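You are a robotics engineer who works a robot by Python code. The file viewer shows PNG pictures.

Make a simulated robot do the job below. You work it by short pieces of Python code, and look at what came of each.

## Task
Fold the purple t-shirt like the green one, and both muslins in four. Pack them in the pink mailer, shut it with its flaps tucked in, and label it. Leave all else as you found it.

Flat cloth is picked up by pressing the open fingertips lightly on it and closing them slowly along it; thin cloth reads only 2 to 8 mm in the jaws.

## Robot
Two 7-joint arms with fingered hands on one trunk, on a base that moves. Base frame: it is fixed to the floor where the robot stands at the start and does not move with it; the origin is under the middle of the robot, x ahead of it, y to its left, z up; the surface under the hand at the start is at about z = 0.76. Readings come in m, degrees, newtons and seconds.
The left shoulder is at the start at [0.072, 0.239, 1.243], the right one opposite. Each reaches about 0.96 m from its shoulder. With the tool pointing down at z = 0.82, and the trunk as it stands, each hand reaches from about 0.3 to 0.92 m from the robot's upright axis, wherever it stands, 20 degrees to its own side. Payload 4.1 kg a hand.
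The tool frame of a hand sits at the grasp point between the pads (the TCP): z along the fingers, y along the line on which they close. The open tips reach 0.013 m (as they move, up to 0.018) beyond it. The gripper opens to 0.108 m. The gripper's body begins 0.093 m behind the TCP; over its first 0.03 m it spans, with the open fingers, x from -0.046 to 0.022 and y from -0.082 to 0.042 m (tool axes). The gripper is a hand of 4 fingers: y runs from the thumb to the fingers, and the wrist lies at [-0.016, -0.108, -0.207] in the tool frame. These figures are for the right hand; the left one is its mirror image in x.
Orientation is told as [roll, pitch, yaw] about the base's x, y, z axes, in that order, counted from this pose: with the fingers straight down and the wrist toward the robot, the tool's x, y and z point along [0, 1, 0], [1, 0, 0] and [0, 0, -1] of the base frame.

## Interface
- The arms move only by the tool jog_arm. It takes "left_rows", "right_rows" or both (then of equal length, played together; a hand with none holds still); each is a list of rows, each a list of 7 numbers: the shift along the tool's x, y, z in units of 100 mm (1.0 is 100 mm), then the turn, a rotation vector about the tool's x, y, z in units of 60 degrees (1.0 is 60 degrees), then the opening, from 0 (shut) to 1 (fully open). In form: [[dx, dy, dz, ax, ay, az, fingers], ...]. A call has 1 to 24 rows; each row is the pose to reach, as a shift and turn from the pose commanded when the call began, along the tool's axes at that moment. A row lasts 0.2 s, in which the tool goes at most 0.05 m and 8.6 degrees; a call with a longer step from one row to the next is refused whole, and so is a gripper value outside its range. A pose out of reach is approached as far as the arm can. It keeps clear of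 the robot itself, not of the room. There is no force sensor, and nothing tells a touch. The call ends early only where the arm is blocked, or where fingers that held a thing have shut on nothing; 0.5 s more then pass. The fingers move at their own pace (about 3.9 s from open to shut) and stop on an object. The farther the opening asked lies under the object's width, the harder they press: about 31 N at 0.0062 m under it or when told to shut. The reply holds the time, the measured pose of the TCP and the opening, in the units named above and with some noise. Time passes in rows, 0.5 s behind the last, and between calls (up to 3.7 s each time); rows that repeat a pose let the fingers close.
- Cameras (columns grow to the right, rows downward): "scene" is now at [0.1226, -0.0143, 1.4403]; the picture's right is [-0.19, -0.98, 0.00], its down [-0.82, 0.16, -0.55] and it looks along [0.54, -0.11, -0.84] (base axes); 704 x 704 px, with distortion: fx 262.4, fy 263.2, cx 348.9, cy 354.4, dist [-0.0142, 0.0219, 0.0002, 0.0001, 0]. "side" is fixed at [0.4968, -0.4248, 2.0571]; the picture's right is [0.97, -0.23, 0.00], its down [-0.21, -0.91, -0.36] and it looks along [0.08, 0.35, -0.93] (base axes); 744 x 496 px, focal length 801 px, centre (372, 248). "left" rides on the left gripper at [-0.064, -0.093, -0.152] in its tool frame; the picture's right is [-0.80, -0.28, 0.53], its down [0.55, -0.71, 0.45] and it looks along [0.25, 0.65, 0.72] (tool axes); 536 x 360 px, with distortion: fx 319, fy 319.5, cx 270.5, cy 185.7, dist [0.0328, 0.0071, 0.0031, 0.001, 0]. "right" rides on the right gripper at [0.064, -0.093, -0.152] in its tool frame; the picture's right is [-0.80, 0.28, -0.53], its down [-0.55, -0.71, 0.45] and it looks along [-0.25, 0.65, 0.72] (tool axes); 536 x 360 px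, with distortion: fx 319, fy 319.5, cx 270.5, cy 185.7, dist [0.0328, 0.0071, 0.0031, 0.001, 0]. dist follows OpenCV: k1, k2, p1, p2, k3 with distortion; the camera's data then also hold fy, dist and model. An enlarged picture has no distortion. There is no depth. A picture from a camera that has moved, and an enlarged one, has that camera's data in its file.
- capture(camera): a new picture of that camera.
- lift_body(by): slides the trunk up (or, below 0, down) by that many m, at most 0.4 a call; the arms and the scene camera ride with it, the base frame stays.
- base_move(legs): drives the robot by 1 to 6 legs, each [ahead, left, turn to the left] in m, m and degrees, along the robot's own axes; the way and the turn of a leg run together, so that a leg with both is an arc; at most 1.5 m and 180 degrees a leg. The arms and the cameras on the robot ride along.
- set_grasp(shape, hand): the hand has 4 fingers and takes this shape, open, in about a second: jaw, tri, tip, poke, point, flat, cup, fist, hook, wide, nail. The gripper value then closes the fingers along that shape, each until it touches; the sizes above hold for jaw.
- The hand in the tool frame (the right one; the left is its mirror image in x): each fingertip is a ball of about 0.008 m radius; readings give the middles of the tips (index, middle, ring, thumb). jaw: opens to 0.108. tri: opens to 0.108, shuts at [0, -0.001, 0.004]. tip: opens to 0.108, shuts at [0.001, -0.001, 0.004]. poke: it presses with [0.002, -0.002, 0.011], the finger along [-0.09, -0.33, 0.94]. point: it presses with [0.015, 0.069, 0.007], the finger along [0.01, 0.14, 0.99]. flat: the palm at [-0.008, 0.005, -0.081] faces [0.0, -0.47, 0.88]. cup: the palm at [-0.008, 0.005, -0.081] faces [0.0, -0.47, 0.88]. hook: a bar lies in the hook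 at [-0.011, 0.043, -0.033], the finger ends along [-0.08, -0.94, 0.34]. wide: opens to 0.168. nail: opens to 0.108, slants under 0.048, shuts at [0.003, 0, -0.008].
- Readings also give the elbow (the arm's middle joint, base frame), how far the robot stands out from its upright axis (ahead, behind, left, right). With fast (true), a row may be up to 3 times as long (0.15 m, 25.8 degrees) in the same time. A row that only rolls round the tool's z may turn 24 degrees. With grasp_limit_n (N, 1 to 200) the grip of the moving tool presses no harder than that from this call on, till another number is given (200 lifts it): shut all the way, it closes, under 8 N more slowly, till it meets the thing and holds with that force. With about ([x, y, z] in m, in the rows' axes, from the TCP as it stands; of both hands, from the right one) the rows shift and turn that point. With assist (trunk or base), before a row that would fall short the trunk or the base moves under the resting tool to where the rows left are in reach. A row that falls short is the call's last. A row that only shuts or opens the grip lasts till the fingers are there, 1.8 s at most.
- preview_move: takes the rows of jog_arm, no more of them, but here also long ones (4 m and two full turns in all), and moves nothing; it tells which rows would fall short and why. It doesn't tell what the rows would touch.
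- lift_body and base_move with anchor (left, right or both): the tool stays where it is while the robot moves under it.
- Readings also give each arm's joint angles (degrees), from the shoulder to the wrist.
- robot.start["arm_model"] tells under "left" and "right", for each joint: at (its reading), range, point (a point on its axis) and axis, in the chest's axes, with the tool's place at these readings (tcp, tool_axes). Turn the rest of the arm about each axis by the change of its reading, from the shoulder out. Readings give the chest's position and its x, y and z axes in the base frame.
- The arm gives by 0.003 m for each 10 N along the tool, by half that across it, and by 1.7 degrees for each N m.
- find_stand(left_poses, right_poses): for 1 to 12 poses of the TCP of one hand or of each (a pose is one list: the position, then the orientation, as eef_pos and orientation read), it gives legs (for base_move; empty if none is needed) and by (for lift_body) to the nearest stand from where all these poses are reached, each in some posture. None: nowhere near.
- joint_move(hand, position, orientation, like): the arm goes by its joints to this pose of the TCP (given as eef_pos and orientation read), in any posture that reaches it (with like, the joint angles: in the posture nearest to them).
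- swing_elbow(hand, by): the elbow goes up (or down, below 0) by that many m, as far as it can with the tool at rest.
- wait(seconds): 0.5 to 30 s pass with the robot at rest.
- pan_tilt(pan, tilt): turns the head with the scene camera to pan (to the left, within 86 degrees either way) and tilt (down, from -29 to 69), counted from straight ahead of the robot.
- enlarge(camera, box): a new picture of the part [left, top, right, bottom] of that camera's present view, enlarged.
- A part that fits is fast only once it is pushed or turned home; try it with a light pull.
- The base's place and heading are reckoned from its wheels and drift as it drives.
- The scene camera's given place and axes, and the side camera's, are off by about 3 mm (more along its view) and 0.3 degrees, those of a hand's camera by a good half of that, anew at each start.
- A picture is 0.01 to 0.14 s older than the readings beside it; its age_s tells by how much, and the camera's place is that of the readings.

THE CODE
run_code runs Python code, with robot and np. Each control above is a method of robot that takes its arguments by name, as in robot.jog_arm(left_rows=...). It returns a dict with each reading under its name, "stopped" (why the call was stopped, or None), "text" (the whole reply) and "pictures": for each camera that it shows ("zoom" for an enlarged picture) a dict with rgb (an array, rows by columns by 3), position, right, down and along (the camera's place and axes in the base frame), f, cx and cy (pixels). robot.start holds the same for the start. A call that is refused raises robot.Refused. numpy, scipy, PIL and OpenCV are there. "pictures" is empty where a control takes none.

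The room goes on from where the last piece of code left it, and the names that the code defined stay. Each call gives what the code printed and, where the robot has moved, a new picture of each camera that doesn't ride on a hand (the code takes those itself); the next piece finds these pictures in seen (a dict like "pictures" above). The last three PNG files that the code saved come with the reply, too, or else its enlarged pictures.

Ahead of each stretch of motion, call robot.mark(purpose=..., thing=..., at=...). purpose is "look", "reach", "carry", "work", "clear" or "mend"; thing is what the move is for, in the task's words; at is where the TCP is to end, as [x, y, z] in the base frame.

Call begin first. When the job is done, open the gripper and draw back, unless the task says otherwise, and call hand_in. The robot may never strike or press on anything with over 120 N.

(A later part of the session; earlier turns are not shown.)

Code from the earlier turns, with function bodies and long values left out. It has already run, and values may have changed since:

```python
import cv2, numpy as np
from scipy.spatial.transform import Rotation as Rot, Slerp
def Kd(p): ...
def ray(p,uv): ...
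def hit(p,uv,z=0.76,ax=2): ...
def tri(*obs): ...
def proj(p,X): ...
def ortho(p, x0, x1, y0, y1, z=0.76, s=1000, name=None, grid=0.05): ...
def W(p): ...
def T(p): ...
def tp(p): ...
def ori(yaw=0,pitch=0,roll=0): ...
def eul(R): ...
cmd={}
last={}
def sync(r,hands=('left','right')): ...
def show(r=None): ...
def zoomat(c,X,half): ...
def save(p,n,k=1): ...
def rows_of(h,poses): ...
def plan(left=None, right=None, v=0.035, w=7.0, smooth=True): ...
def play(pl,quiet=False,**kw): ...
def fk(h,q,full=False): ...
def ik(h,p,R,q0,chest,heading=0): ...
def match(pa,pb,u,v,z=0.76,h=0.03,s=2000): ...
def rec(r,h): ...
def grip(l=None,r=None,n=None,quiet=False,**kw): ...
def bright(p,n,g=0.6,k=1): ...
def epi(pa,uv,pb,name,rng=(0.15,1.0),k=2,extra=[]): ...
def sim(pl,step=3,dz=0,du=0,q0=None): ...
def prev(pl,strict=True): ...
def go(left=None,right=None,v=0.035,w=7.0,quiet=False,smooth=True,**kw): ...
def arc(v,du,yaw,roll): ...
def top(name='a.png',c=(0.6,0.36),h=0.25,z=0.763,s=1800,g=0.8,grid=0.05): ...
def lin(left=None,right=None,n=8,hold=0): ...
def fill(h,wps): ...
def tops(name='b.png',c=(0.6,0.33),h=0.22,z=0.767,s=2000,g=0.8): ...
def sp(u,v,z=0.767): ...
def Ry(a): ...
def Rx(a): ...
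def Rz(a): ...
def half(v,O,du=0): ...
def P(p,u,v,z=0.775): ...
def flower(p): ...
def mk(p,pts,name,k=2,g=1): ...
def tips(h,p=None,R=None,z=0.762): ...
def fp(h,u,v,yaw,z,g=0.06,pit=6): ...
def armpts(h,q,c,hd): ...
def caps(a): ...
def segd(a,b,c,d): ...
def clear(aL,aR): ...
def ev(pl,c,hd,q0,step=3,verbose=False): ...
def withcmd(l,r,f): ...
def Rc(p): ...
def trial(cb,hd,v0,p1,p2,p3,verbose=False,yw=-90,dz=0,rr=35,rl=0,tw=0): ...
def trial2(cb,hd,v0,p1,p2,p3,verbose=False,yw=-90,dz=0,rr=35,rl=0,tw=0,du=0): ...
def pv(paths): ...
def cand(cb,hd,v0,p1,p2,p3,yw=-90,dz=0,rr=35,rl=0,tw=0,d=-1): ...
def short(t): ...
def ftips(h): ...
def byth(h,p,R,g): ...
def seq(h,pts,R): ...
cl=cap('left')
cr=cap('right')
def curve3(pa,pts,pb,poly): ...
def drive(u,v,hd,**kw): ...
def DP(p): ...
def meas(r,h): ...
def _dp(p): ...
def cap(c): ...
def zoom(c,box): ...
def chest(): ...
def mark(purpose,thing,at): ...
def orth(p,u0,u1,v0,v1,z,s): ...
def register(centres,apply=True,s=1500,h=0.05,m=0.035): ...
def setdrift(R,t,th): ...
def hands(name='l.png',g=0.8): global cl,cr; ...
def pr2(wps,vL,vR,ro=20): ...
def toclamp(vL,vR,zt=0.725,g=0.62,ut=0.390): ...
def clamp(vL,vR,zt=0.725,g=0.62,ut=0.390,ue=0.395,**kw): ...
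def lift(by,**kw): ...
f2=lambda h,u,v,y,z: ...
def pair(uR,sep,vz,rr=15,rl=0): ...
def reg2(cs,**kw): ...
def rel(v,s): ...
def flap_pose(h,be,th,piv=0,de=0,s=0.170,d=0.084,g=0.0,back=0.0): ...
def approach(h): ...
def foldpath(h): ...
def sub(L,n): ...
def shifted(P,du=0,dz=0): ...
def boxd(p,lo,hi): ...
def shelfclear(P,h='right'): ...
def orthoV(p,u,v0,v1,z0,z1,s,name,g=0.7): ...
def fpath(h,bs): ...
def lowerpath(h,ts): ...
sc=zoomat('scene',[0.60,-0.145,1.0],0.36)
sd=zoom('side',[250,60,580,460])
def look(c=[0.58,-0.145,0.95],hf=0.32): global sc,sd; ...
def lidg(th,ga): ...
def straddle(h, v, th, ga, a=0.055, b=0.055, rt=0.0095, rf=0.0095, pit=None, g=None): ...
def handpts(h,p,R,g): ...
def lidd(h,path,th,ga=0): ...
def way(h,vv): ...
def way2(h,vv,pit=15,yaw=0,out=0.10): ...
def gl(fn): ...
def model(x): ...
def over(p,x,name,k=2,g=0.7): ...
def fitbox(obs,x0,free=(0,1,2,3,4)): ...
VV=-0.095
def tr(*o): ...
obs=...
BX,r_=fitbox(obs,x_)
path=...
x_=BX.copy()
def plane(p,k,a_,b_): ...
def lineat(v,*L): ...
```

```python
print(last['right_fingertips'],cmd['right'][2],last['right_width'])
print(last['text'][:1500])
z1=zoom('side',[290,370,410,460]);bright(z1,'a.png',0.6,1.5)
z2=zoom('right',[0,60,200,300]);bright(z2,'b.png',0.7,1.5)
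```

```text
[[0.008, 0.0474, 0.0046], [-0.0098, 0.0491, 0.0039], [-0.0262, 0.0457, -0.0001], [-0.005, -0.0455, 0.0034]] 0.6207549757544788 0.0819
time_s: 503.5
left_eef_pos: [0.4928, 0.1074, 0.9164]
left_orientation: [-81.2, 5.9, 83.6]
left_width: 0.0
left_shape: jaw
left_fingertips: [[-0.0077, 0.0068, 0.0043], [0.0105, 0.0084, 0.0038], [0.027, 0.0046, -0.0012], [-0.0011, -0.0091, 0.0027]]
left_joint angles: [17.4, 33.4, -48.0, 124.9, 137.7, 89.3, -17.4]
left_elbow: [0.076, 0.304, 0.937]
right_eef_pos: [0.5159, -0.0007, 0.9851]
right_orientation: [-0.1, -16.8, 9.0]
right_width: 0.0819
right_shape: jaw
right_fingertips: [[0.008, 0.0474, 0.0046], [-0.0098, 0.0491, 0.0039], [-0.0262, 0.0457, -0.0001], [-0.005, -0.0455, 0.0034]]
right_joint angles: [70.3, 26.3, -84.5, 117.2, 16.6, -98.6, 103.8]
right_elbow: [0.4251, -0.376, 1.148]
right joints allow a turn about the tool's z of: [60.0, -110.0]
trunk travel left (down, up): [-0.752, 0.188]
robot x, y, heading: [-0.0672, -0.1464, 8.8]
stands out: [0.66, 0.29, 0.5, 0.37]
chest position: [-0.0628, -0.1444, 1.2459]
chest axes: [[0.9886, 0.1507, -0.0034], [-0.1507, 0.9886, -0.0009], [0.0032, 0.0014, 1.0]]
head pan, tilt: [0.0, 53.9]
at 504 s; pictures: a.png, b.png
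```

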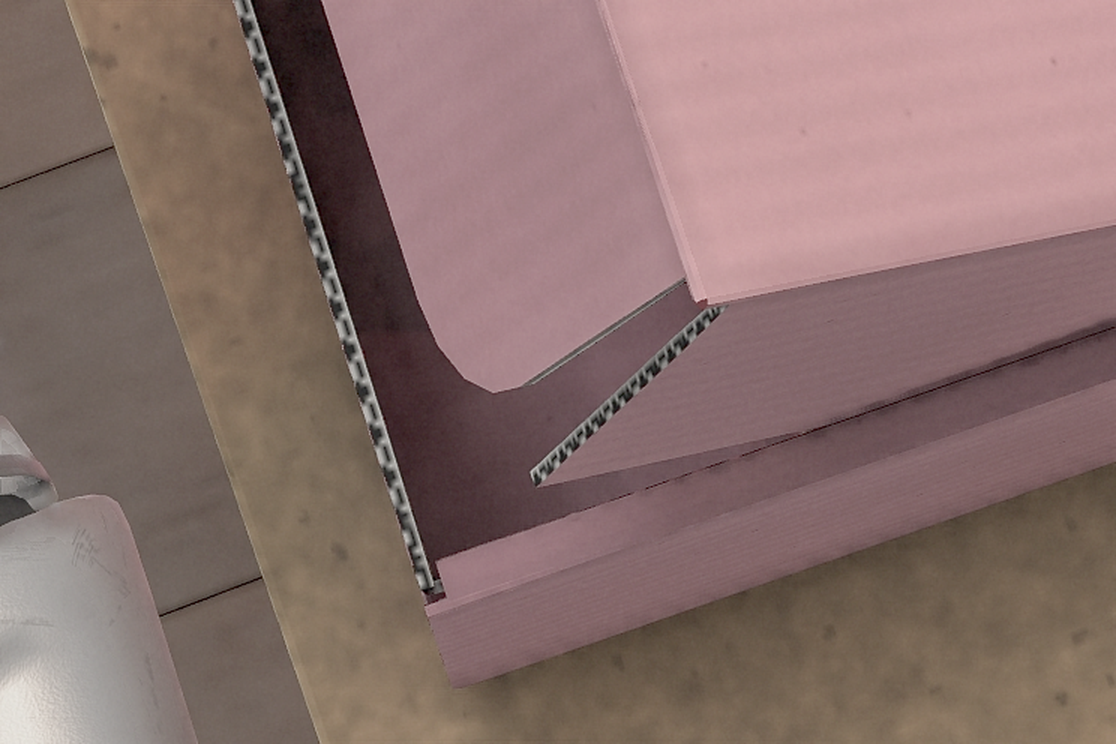

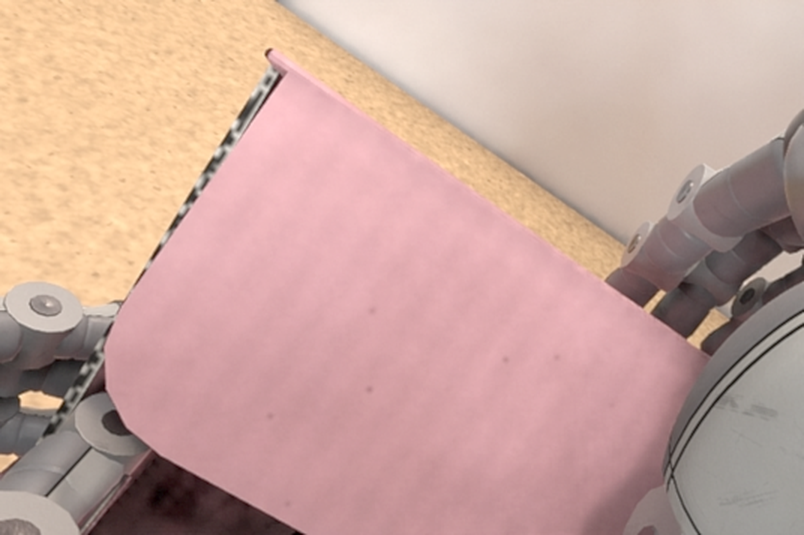

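```python
pa,Ra,ga_=cmd['right'];pit0=eul(Ra)[1]
path=[(pa+np.array([0.0036,0,-0.0017])*t,ori(0,pit0-3.3*t),ga_-0.06*t) for t in(0.4,0.8,1.0)]
mark('work','front flap of the mailer',path[-1][0])
play({'right':path},grasp_limit_n=20)
look(c=[0.55,-0.145,0.95]);print(last['right_fingertips'])
```

```text
left p [0.4995 0.0193 0.9164] rpy [-81.2   5.9  74.9] err_mm [-0.6  1.2 -0.3] w 0.0 q [17.4, 33.4, -48.0, 124.9, 137.7, 89.3, -17.4]
right p [ 0.5097 -0.0913  0.9828] rpy [ -0.  -20.1   0. ] err_mm [-2.  1.  1.] w 0.0819 q [69.8, 26.0, -86.4, 116.6, 12.5, -98.9, 104.8]
[[0.008, 0.0474, 0.0046], [-0.0098, 0.0491, 0.0039], [-0.0262, 0.0457, -0.0001], [-0.005, -0.0455, 0.0034]]
at 506 s; pictures: scene, side, l.png, a.png, b.png
```

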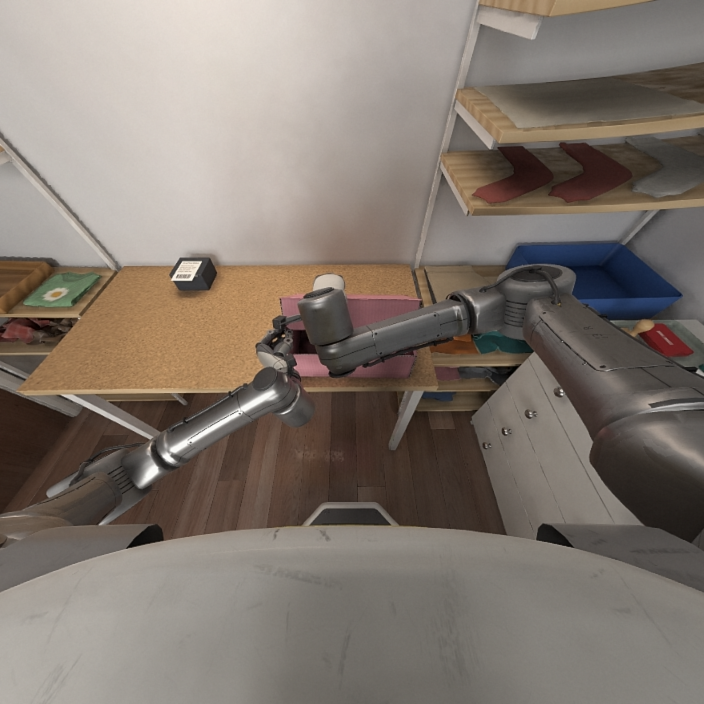

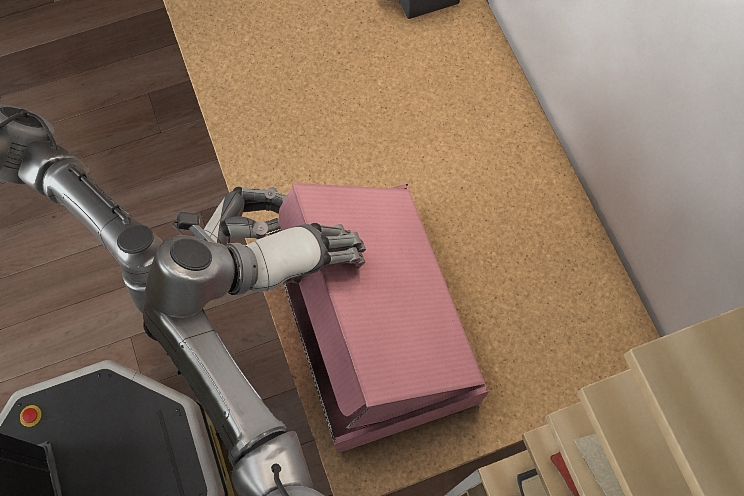

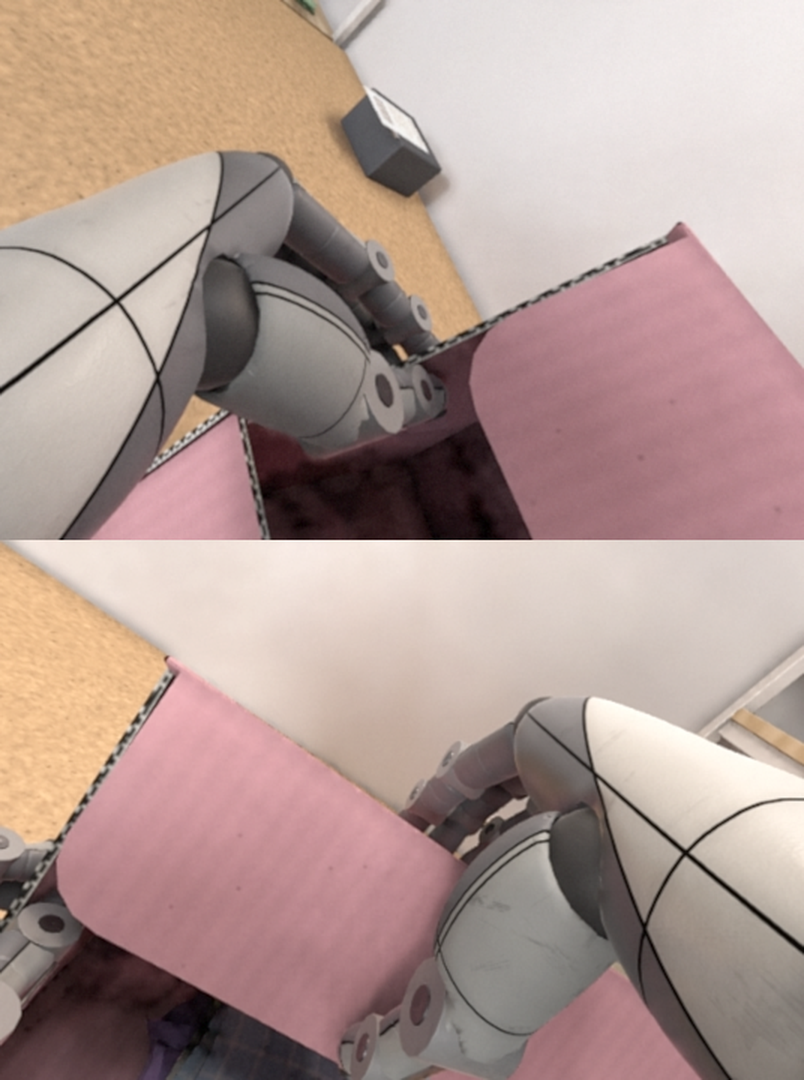

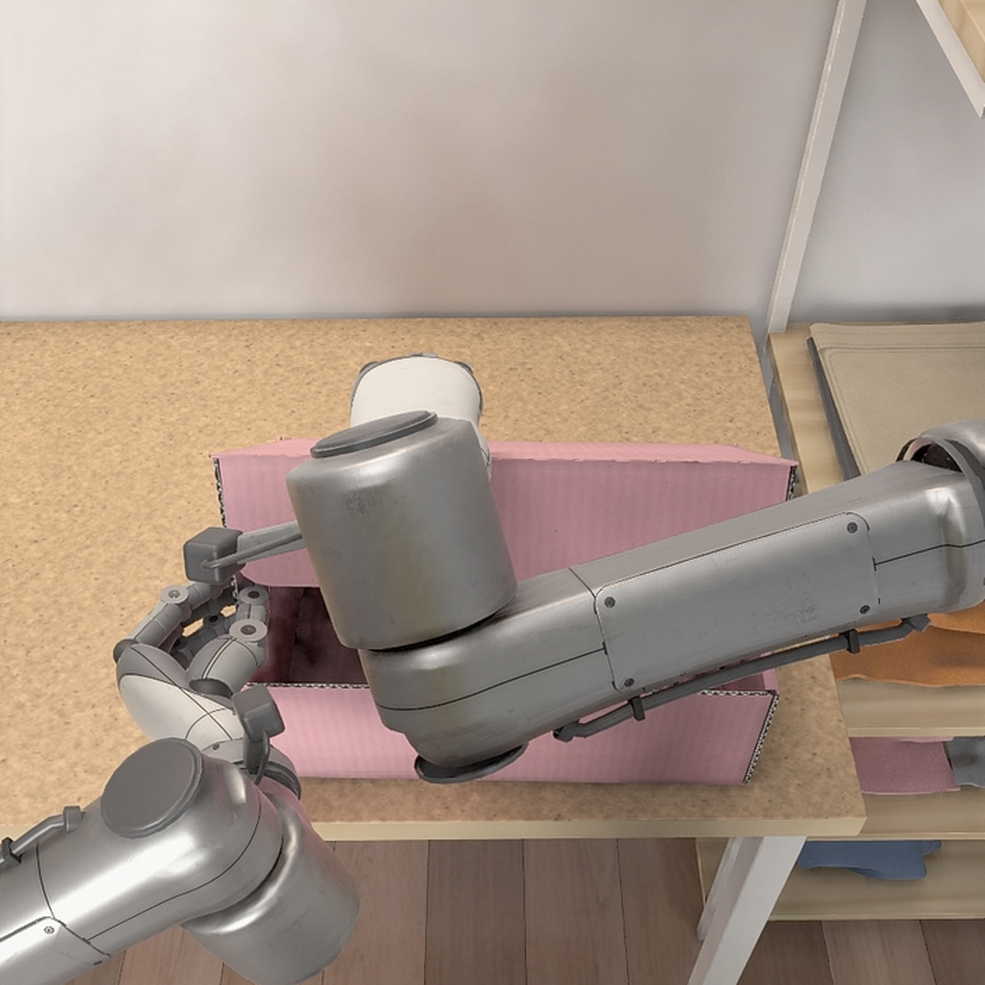

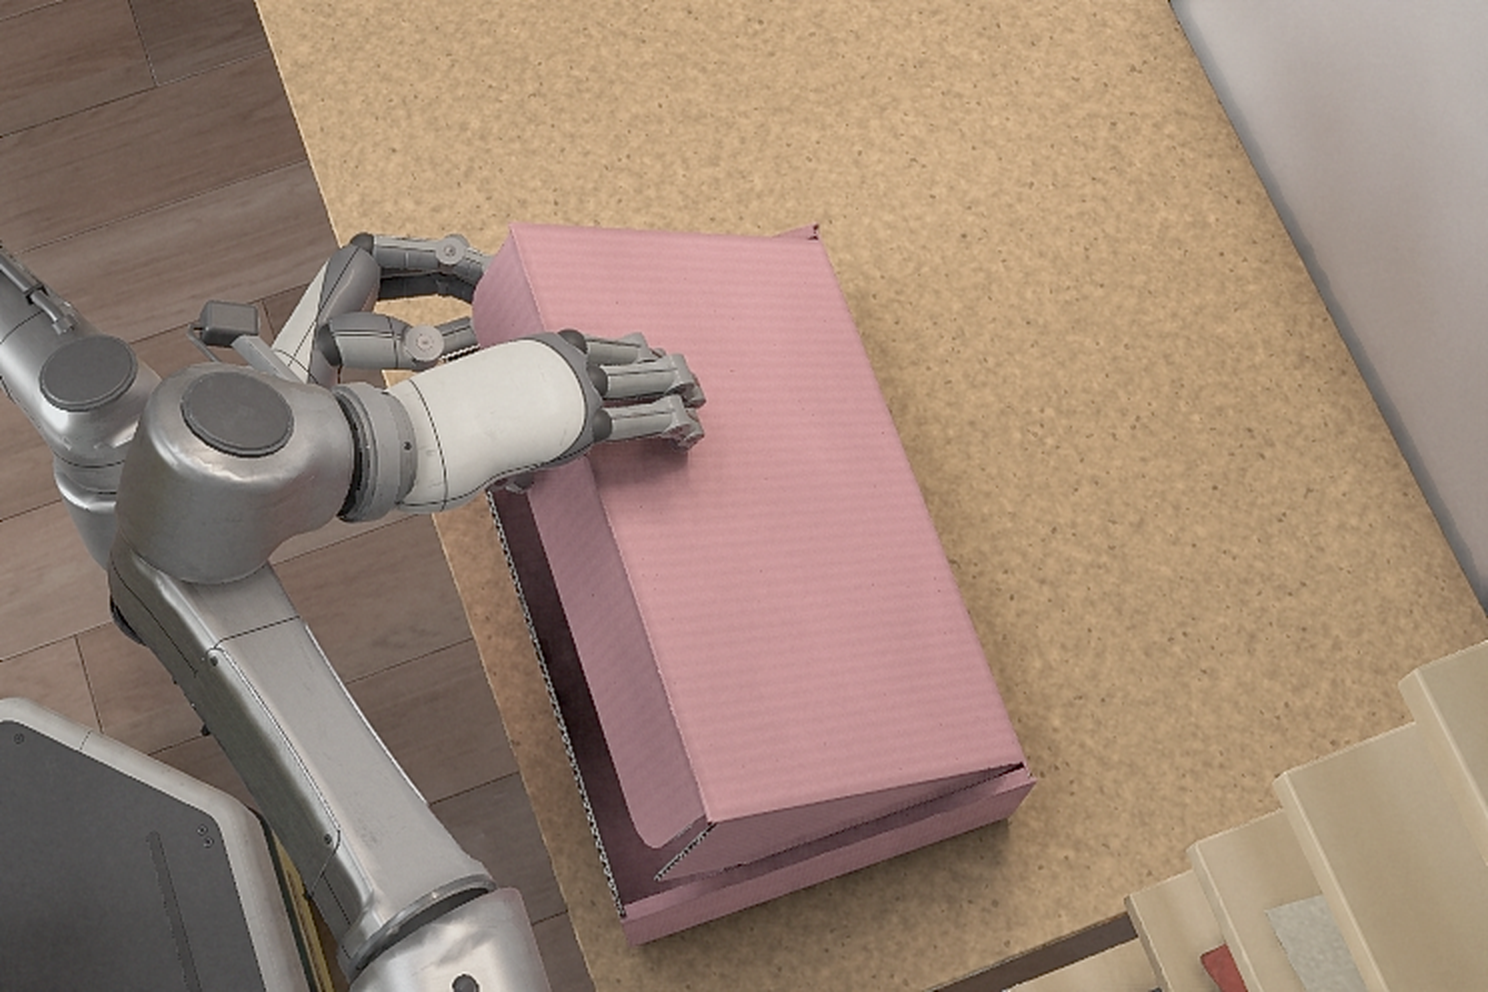

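```python
for v_ in(-0.03,-0.06):
    print('tip',lineat(v_,(cl,1.5,(480,420),(528,535)),(cr,1.5,(100,394),(330,517))),lineat(v_,(cl,1.5,(480,420),(528,535)),(cr,1.5,(100,394),(330,517)),(sd,2,(535,510),(632,822))))
print('CL',tr((cl,1.5,(680,223)),(cr,1.5,(167,117))))
pl_,Rl,_=cmd['left'];zl=Rl[:,2]
bk=np.array([-1,0,0.])
def lway(e):
    return [(pl_+bk*0.045,Rl,0.16),(pl_+[-0.062,0.035,0.004],Rl,0.2),(pl_+e,Rl,0.3)]
for e in([-0.05,0.13,0.01],[-0.02,0.16,0.0],[0.0,0.2,0.03]):
    pl=plan(left=lway(np.array(e)),v=0.03);print(e,len(pl['left']),pv(pl)[:200])
    P2={'left':pl['left'],'right':[tuple(cmd['right'])]*len(pl['left'])}
    o=ev(P2,*chest(),{h:last[h+'_joint angles'] for h in P2},step=1);print(o[:3],o[3]['left'].round())
```

```text
tip (array([0.4713, 0.948 ]), array([-0., -0.])) (array([0.4705, 0.9485]), array([-0.0002,  0.0003, -0.0001]))
tip (array([0.4715, 0.9467]), array([-0., -0.])) (array([0.4697, 0.9481]), array([-0.0004,  0.0007, -0.0004]))
CL (array([0.5073, 0.0196, 1.0206]), np.float64(0.0006))
[-0.05, 0.13, 0.01] 9 every row is in reach
left fingertips at the last pose, as now bent (base frame): [[0.43, 0.234, 0.933], [0.427, 0.233, 0.916], [0.419, 0.23, 0.9], [0.427, 0.218, 0.928]]
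(np.float64(0.00028360658867388014), np.float64(0.03767366900252846), np.float64(9.208530568840587)) [  8.  54. -42. 134. 145.  83.  -7.]
[-0.02, 0.16, 0.0] 10 every row is in reach
left fingertips at the last pose, as now bent (base frame): [[0.455, 0.268, 0.924], [0.452, 0.268, 0.906], [0.444, 0.264, 0.89], [0.452, 0.253, 0.918]]
(np.float64(0.00028977141895139823), np.float64(0.03787509674036987), np.float64(10.24384207162612)) [  9.  56. -40. 128. 148.  77.  -4.]
[0.0, 0.2, 0.03] 11 every row is in reach
left fingertips at the last pose, as now bent (base frame): [[0.469, 0.311, 0.954], [0.466, 0.31, 0.936], [0.458, 0.306, 0.92], [0.466, 0.295, 0.948]]
(np.float64(0.00032863391529364724), np.float64(0.03820479089650591), np.float64(9.163203806348548)) [ 10.  62. -35. 128. 155.  73.  -3.]
at 507 s; pictures: scene, side
```

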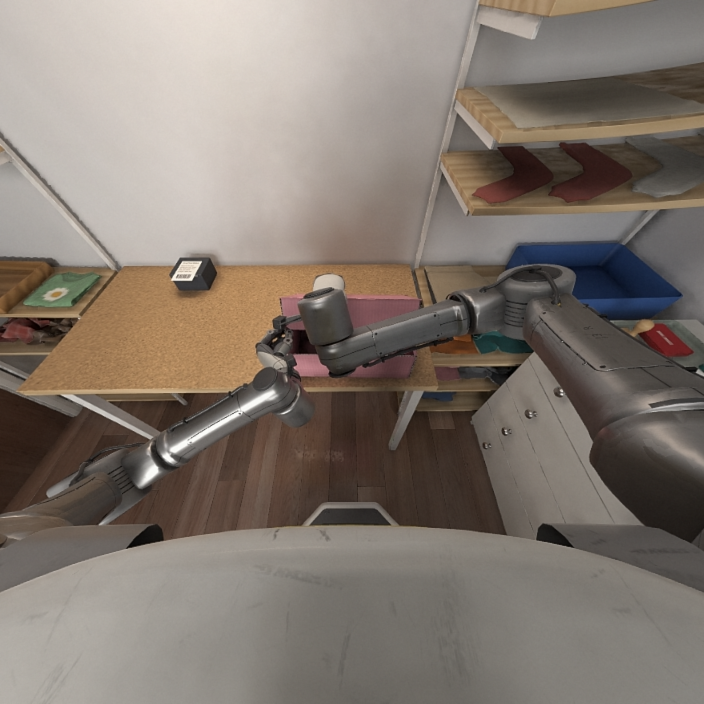

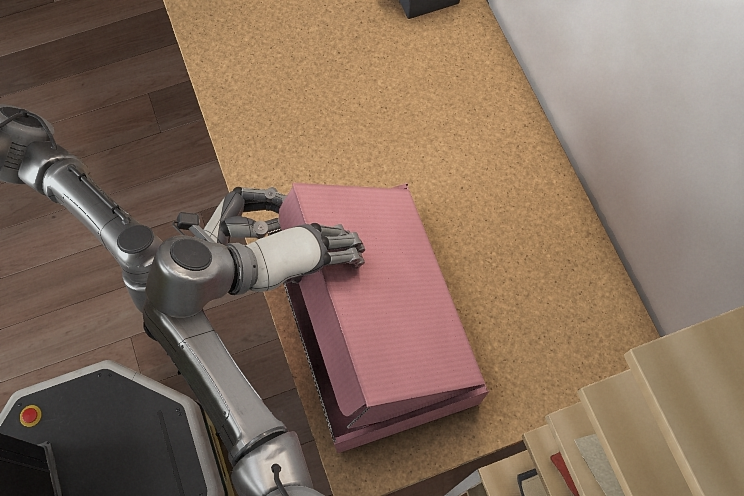

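```python
pa,Ra,ga_=cmd['right'];pit0=eul(Ra)[1];tho=np.array(last['right_fingertips'][3]);thw=pa+Ra@tho
def aboutth(dp): R_=ori(0,pit0+dp);return (thw-R_@tho,R_,ga_)
rp=[aboutth(1.4),aboutth(2.4),aboutth(2.4),aboutth(2.4),aboutth(2.4)]
lp=[(pl_,Rl,g_) for g_ in(0,0,0.06,0.11,0.14)]
mark('clear','left dust flap of the mailer',pl_)
play({'left':lp,'right':rp})
look(c=[0.55,-0.145,0.95]);print(last['right_fingertips'])
```

```text
left p [0.4999 0.0178 0.9169] rpy [-81.3   6.   74.7] err_mm [-0.2 -0.3  0.2] w 0.0141 q [17.5, 33.3, -48.0, 124.8, 137.6, 89.2, -17.3]
right p [ 0.512  -0.0918  0.9804] rpy [ -0.1 -18.4   0.1] err_mm [-0.5  0.5  0.4] w 0.0753 q [70.3, 26.3, -86.1, 116.1, 14.7, -97.7, 104.8]
[[0.009, 0.0446, 0.0044], [-0.0096, 0.046, 0.004], [-0.0275, 0.0426, -0.0003], [-0.0055, -0.0453, 0.0032]]
at 510 s; pictures: scene, side, l.png, a.png, b.png
```

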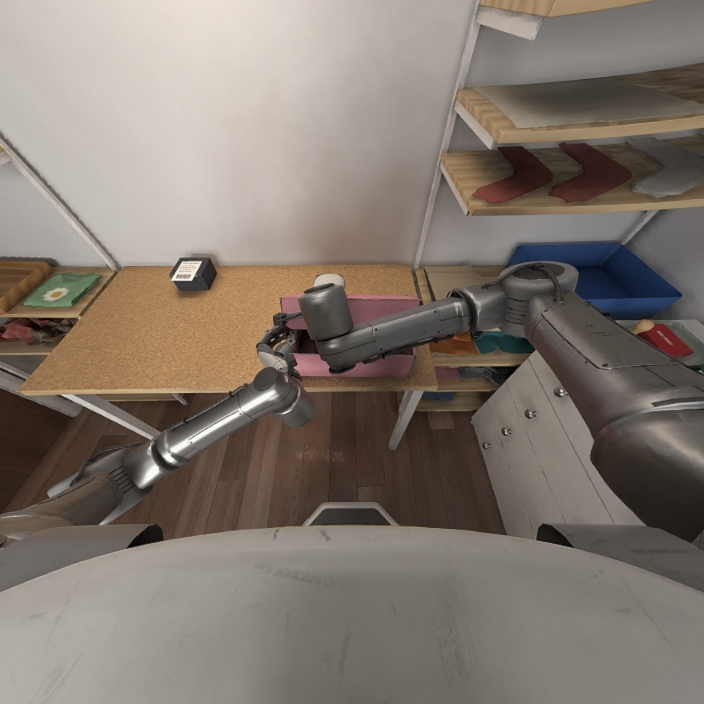

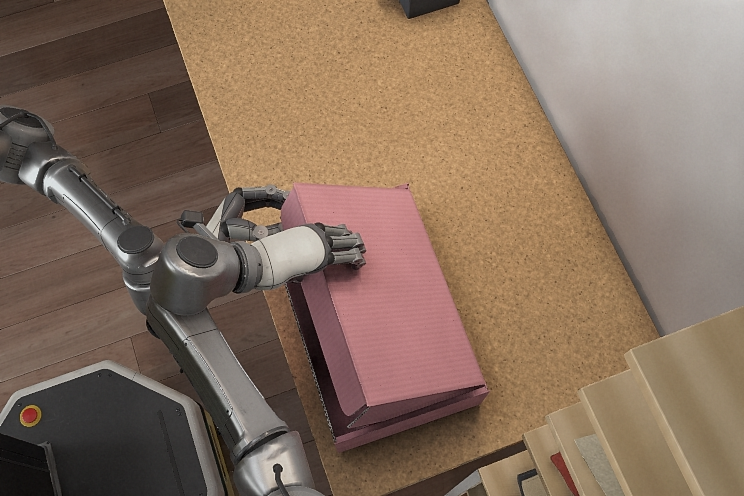

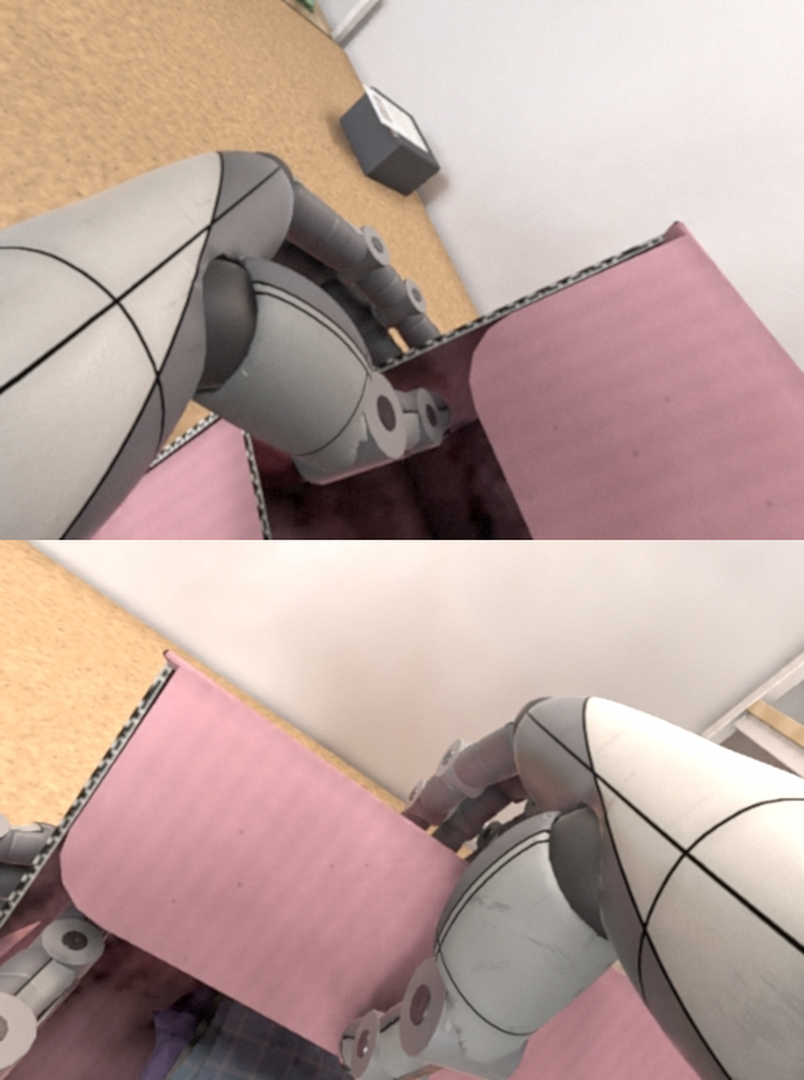

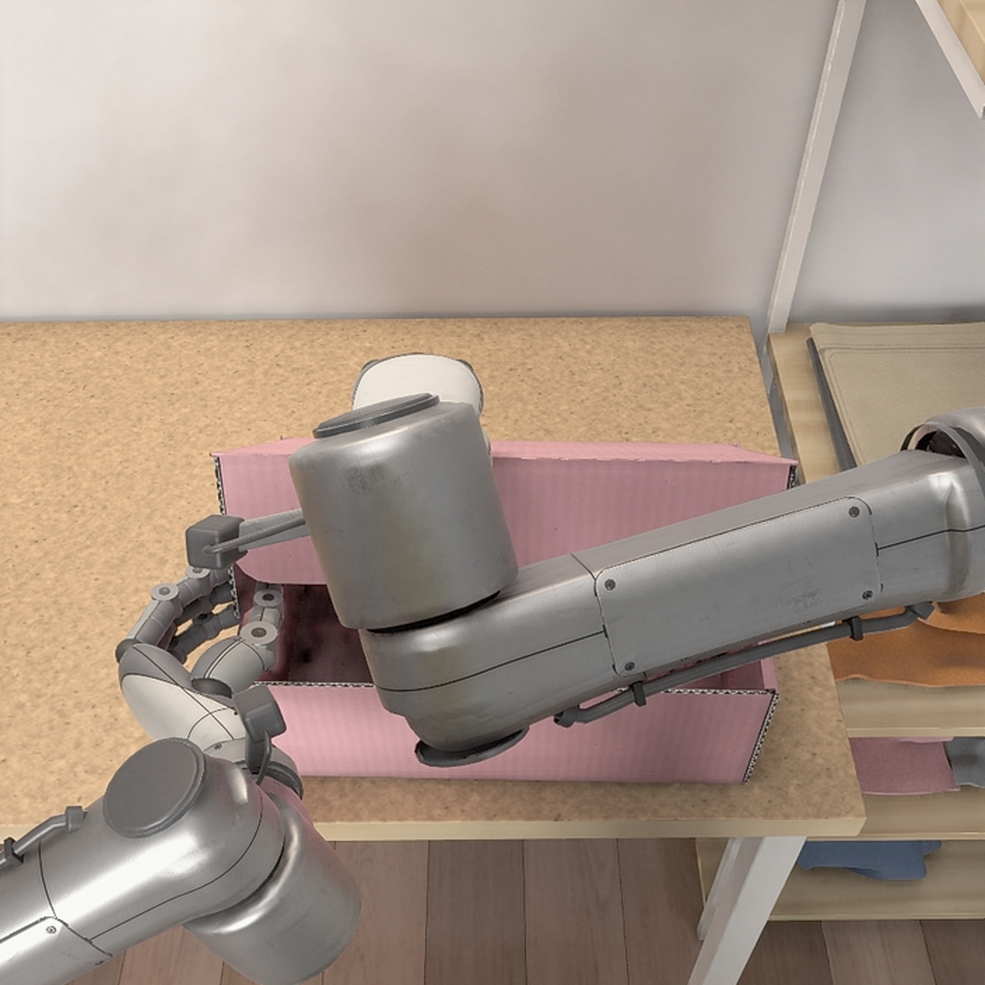

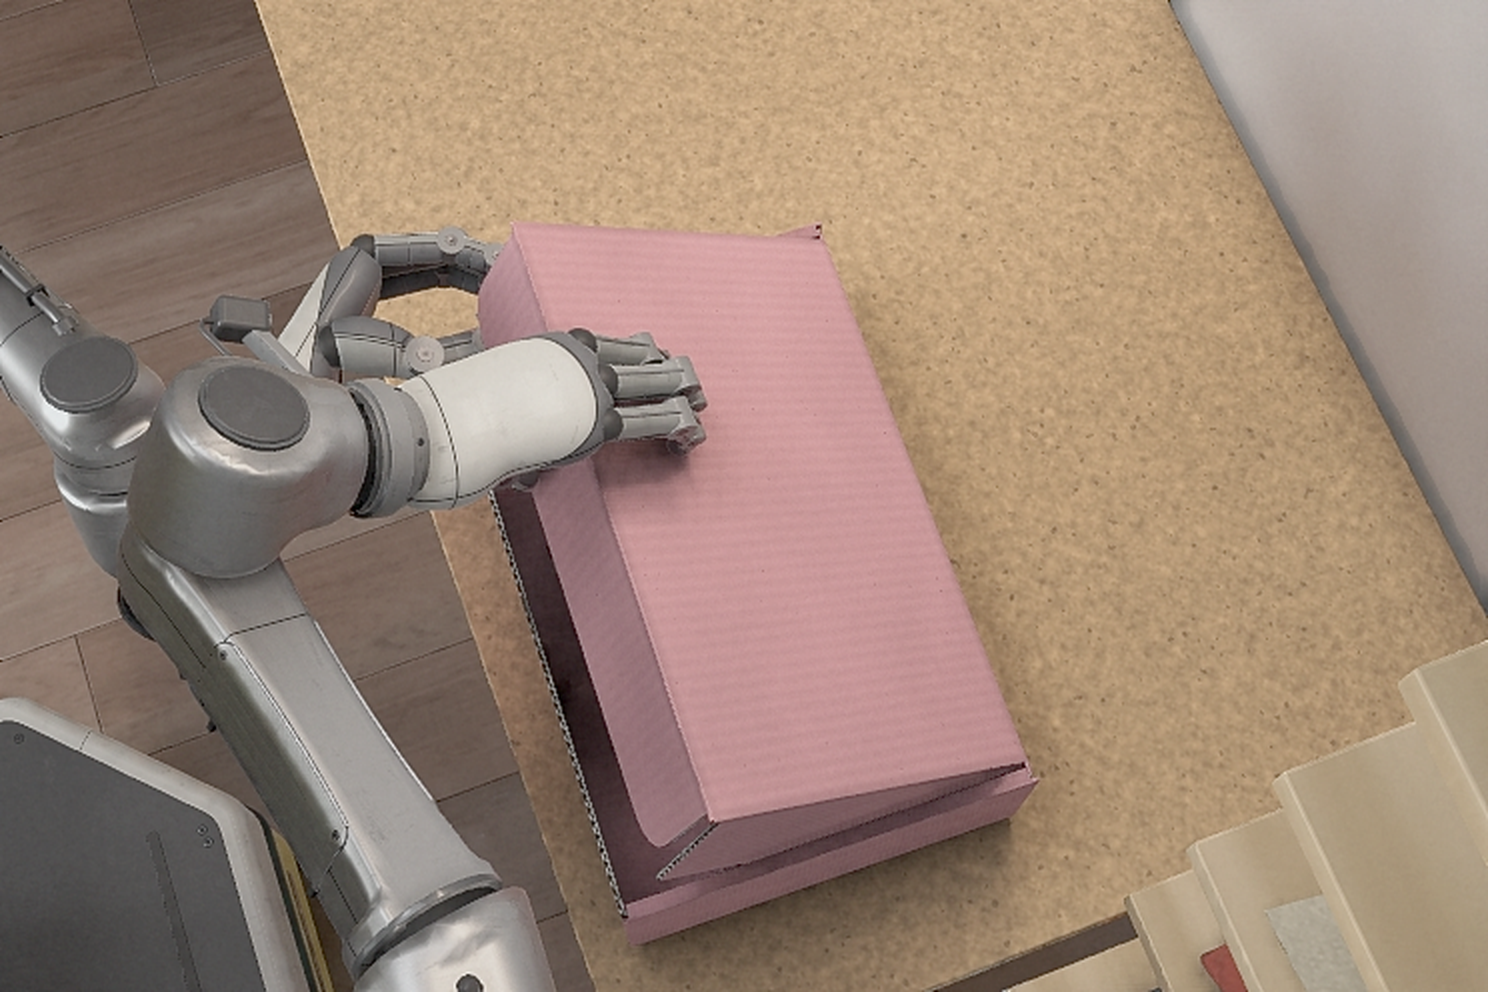

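```python
HP=np.array([0.6868,-0.097,0.8765]);HA=np.array([0.03,1,0]);HA/=np.linalg.norm(HA)
def swing(w,d):
    Q=Rot.from_rotvec(-HA*np.radians(d)).as_matrix();return (HP+Q@(w[0]-HP),Q@w[1],w[2])
W0=tuple(cmd['right'])
lp=plan(left=[(pl_+bk*0.045,Rl,0.16),(pl_+[-0.062,0.035,0.004],Rl,0.2),(pl_+[-0.02,0.17,0.02],Rl,0.3)],v=0.03)['left']
print([w[0].round(3) for w in lp])
ds=[0,0,0,0,0,0.8,2.5,5,7.5,10,12.3,14.2,15.2]
rp=[swing(W0,d) for d in ds];lp=lp+[lp[-1]]*(len(rp)-len(lp))
print(rp[-1][0].round(4),np.round(eul(rp[-1][1]),1))
P2={'left':lp,'right':rp};o=ev(P2,*chest(),{h:last[h+'_joint angles'] for h in P2},step=1);print(o[:3]);t_=pv(P2);print(short(t_))
if o[1]>0.03 and 'fall short' not in t_:
    mark('work','lid of the mailer',rp[-1][0])
    play(P2)
    look(c=[0.55,-0.145,0.92]);print(last['right_fingertips'])
```

```text
[array([0.49 , 0.018, 0.917]), array([0.471, 0.02 , 0.917]), array([0.451, 0.032, 0.918]), array([0.443, 0.055, 0.921]), array([0.447, 0.081, 0.924]), array([0.455, 0.107, 0.927]), array([0.463, 0.133, 0.93 ]), array([0.471, 0.159, 0.933]), array([0.477, 0.179, 0.936]), array([0.48 , 0.188, 0.937])]
[ 0.4914 -0.0916  0.9307] [ -0.5 -33.4   0.2]
(np.float64(0.00031634662395678707), np.float64(0.04414271781245815), np.float64(9.763269912679306))
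every row is in reach
left p [0.4797 0.1881 0.937 ] rpy [-81.3   6.   74.8] err_mm [-0.3  0.   0.3] w 0.0315 q [8.7, 58.7, -37.2, 131.1, 150.7, 77.6, -4.9]
right p [ 0.4908 -0.0913  0.9311] rpy [ -0.6 -33.4   0.3] err_mm [-0.6  0.4  0.4] w 0.0726 q [65.6, 22.4, -99.3, 112.2, -7.5, -102.5, 112.9]
[[0.0086, 0.0441, 0.0042], [-0.0098, 0.0453, 0.0044], [-0.0274, 0.0413, 0.0007], [-0.0052, -0.0444, 0.0034]]
at 513 s; pictures: scene, side, l.png, a.png, b.png
```

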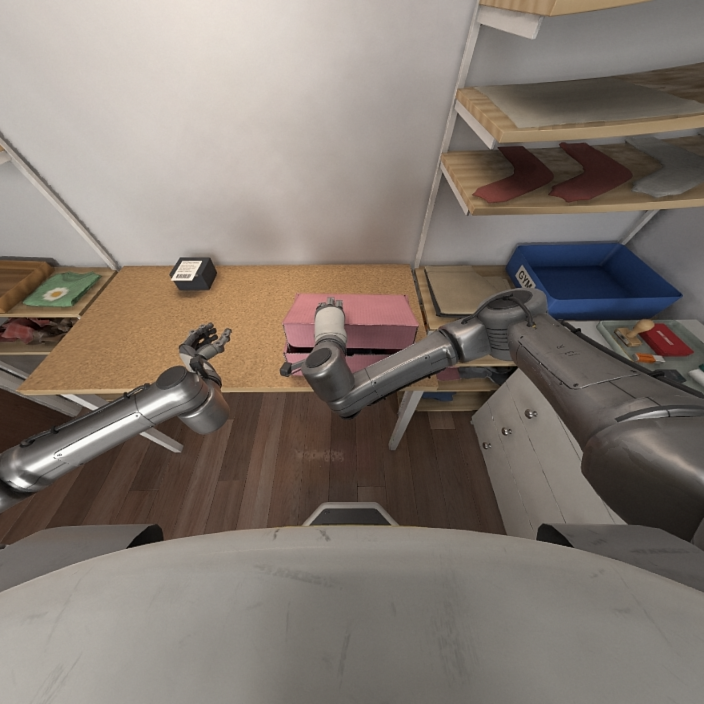

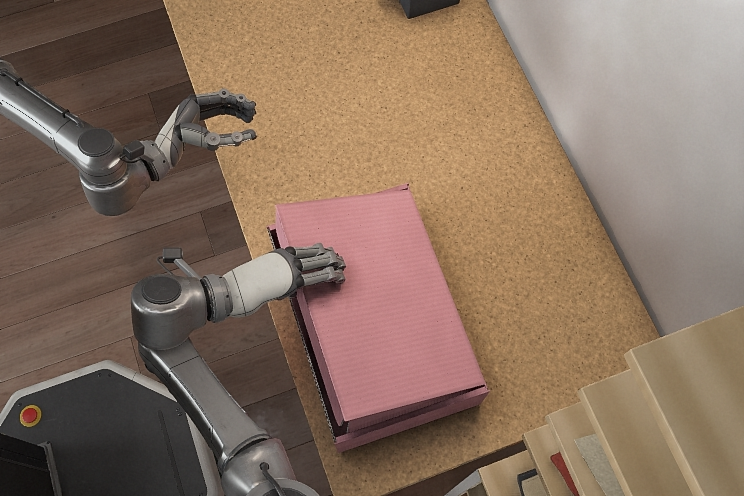

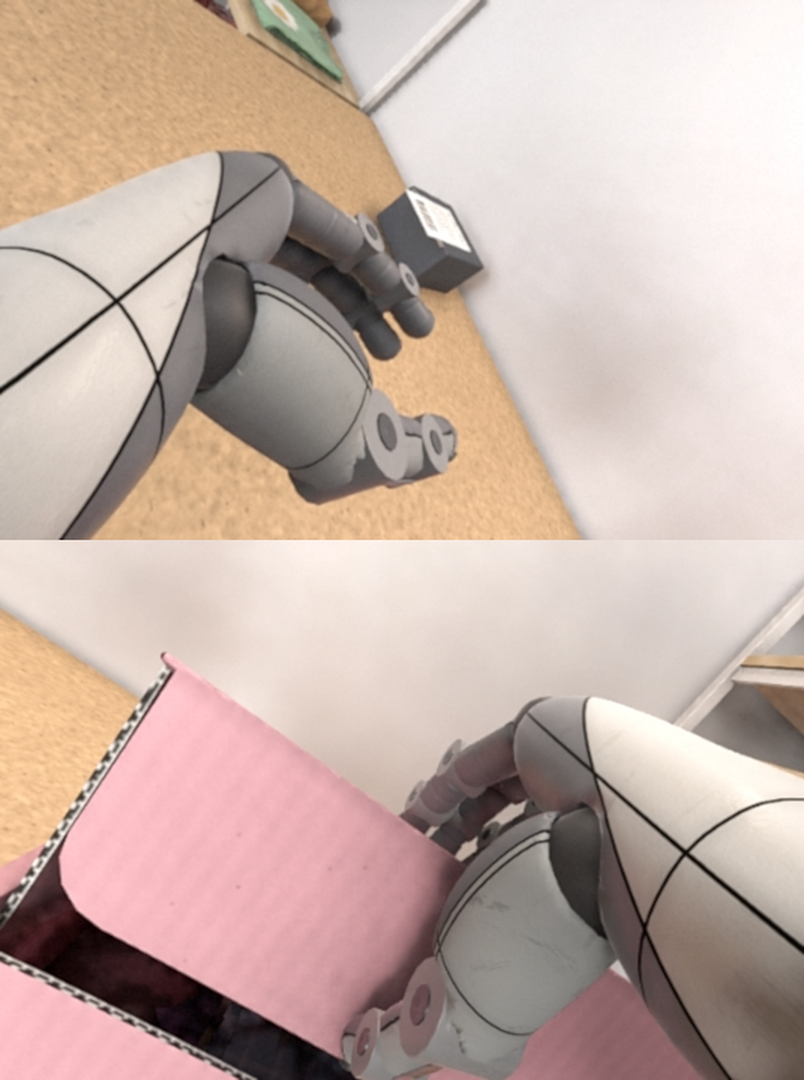

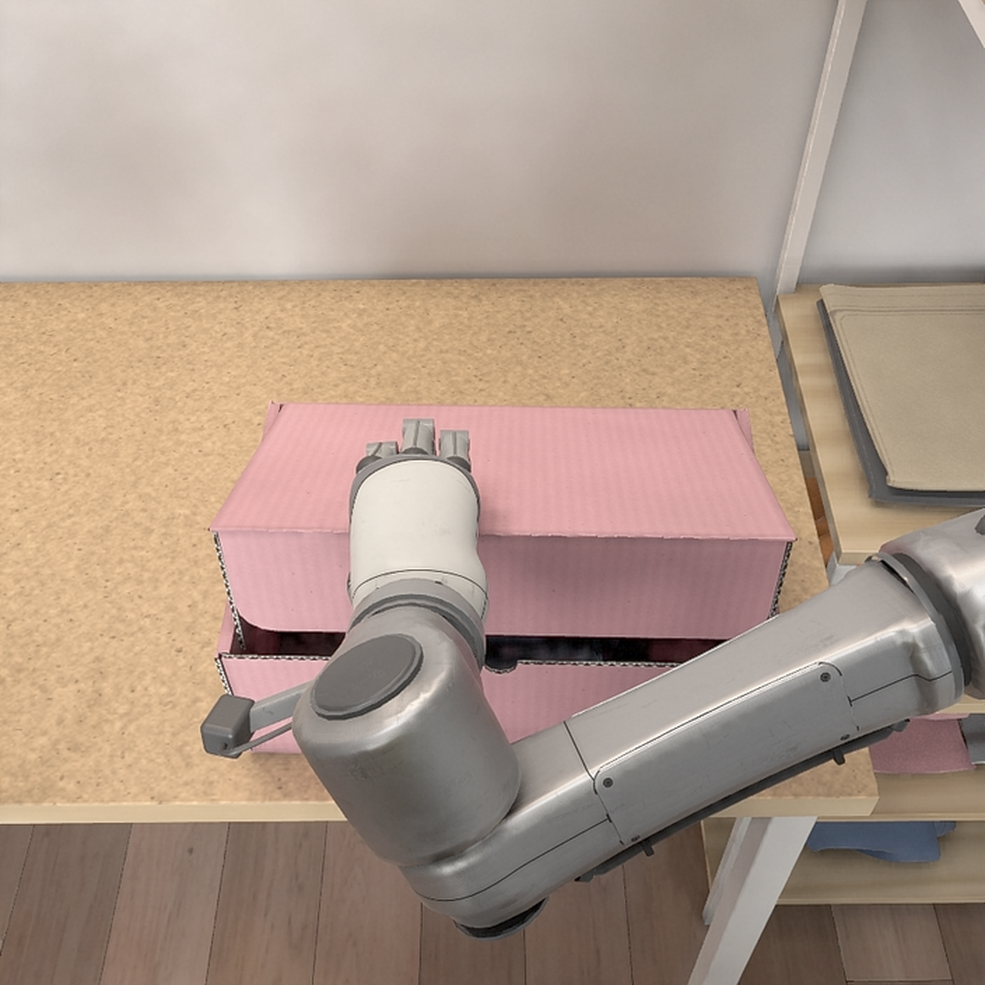

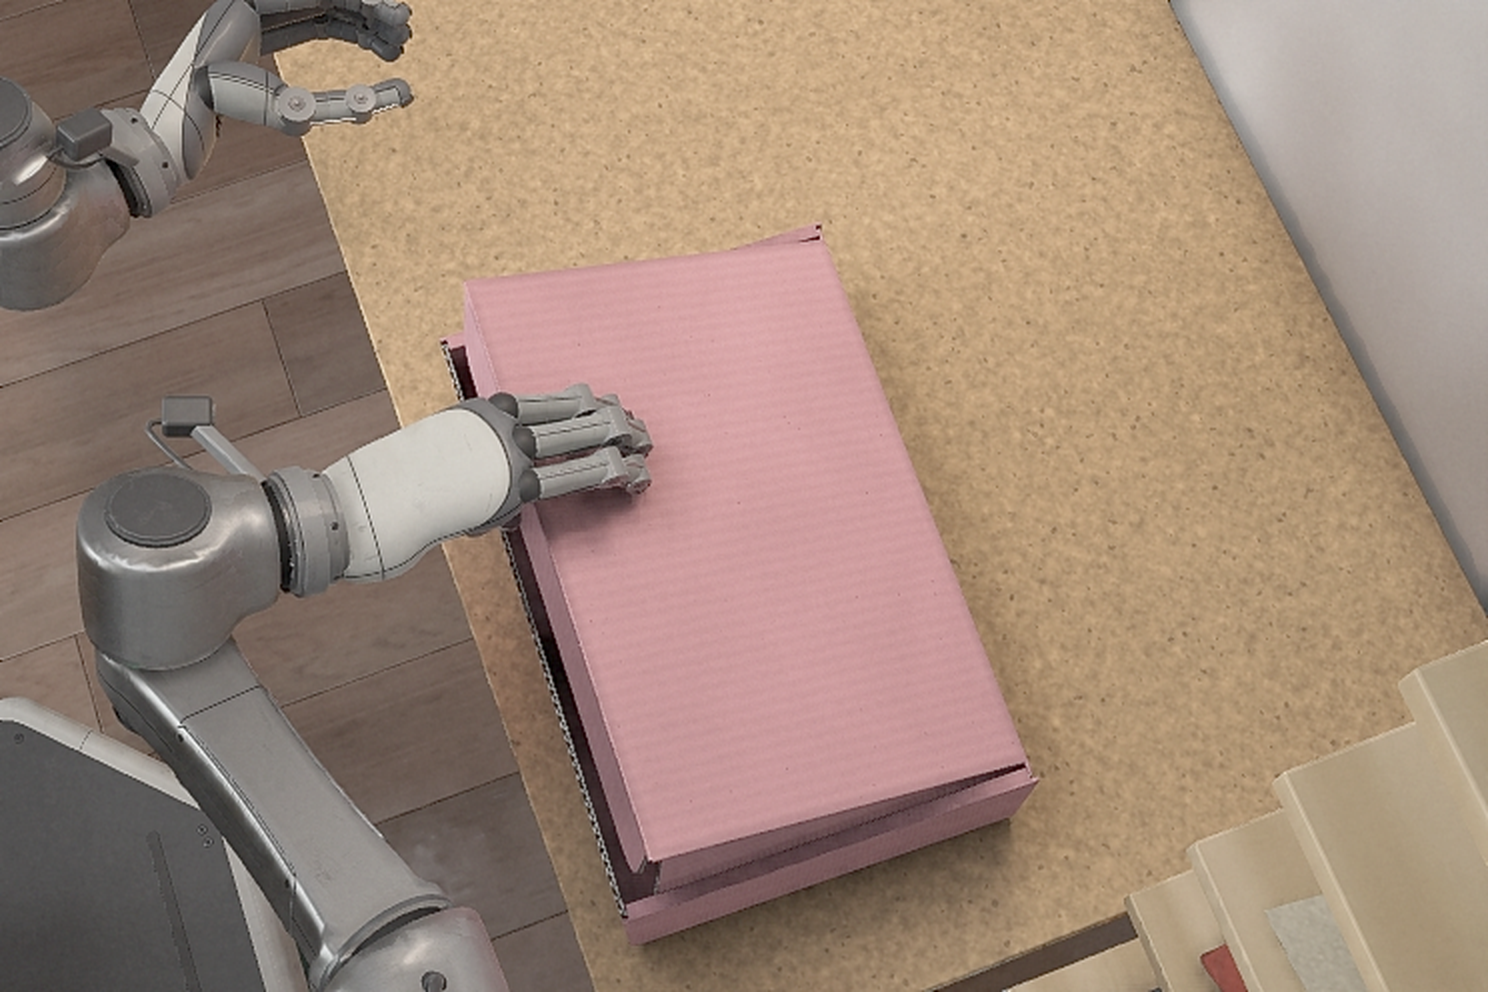

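```python
for v_ in(-0.03,-0.06):
    print('tip',lineat(v_,(cr,1.5,(100,390),(330,515)),(sd,2,(532,570),(622,845)),(sc,1.4,(260,630),(720,640))))
    print('wall',lineat(v_,(cr,1.5,(5,418),(240,537)),(sd,2,(452,365),(615,890)),(sc,1.4,(230,657),(660,664))))
print('CL',tr((cr,1.5,(163,116)),(sc,1.4,(210,529)),(sd,2,(465,282))),'CR',tr((sc,1.4,(795,539)),(sd,2,(645,861))))
print('FL',tr((sc,1.4,(218,655)),(sd,2,(442,342))))
print(ftips('right'))
```

```text
tip (array([0.4582, 0.8938]), array([-0.0013, -0.0004,  0.0016]))
wall (array([0.4503, 0.8773]), array([-0.0007, -0.0001,  0.0008]))
tip (array([0.4576, 0.8935]), array([-0.0013, -0.0004,  0.0016]))
wall (array([0.4494, 0.8773]), array([-0.0009, -0.0002,  0.001 ]))
CL (array([0.4735, 0.0186, 0.9693]), np.float64(0.002)) CR (array([ 0.4606, -0.3146,  0.9771]), np.float64(0.0015))
FL (array([0.4506, 0.0278, 0.8813]), np.float64(0.0009))
[[ 0.5305 -0.0829  0.9514]
 [ 0.5316 -0.1013  0.952 ]
 [ 0.5262 -0.1189  0.9531]
 [ 0.4562 -0.097   0.9034]]
at 513 s; pictures: none, as the robot has not moved
```

```python
W1=tuple(cmd['right']);ft=ftips('right');T0=ft[3];F0=(ft[0]+ft[1])/2;fup=np.array([0.12,0,0.993])
def two(d,s,out=0.0):
    Q=Rot.from_rotvec(-HA*np.radians(d)).as_matrix()
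    T1=T0+s*fup+np.array([-out,0,0]);a0=F0-T0;a1=F0-T1
    dp=np.degrees(np.arctan2(a0[2],a0[0])-np.arctan2(a1[2],a1[0]));Qp=Rot.from_rotvec(HA*np.radians(dp)).as_matrix()
    m0=(F0+T0)/2;m1=(F0+T1)/2
    w=(m1+Qp@(W1[0]-m0),Qp@W1[1],W1[2]+(np.linalg.norm(a1)-np.linalg.norm(a0))/0.105)
    return swing(w,d),HP+Q@(T1-HP)
st=[(1.2,0.001),(2.7,0.003),(4.2,0.0055),(5.5,0.0085),(6.6,0.0115),(7.2,0.0135)]
rp=[two(*a_)[0] for a_ in st]
for a_ in st:w,t_=two(*a_);print(w[0].round(4),np.round(eul(w[1]),1),round(w[2],3),t_.round(4))
mark('work','front flap of the mailer',rp[-1][0])
play({'right':rp})
look(c=[0.55,-0.145,0.92]);print(last['right_fingertips'],ftips('right'))
```

```text
[ 0.4904 -0.0916  0.9271] [ -0.6 -34.1   0.3] 0.555 [ 0.4558 -0.097   0.8996]
[ 0.4893 -0.0916  0.923 ] [ -0.6 -34.6   0.3] 0.543 [ 0.4554 -0.097   0.8955]
[ 0.4883 -0.0915  0.9191] [ -0.6 -34.8   0.3] 0.528 [ 0.4551 -0.0969  0.8919]
[ 0.4875 -0.0915  0.9162] [ -0.6 -34.4   0.3] 0.512 [ 0.4549 -0.0969  0.8897]
[ 0.4868 -0.0915  0.9139] [ -0.6 -33.8   0.2] 0.495 [ 0.4547 -0.0969  0.8882]
[ 0.4865 -0.0915  0.9128] [ -0.5 -33.3   0.2] 0.485 [ 0.4546 -0.0969  0.8878]
left p [0.4796 0.1882 0.937 ] rpy [-81.3   6.   74.8] err_mm [-0.4  0.1  0.3] w 0.0315 q [8.7, 58.6, -37.2, 131.0, 150.8, 77.6, -4.9]
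right p [ 0.4858 -0.0913  0.9137] rpy [ -0.8 -33.6   0.3] err_mm [-0.7  0.2  0.9] w 0.0696 q [63.9, 21.6, -100.5, 110.6, -9.4, -102.2, 113.5]
[[0.0086, 0.0428, 0.0042], [-0.0098, 0.0426, 0.0035], [-0.0267, 0.0412, -0.0005], [-0.0048, -0.0433, 0.0037]] [[ 0.5246 -0.0828  0.9327]
 [ 0.524  -0.1012  0.9333]
 [ 0.5207 -0.118   0.9361]
 [ 0.4523 -0.0964  0.886 ]]
at 514 s; pictures: scene, side, l.png, a.png, b.png
```

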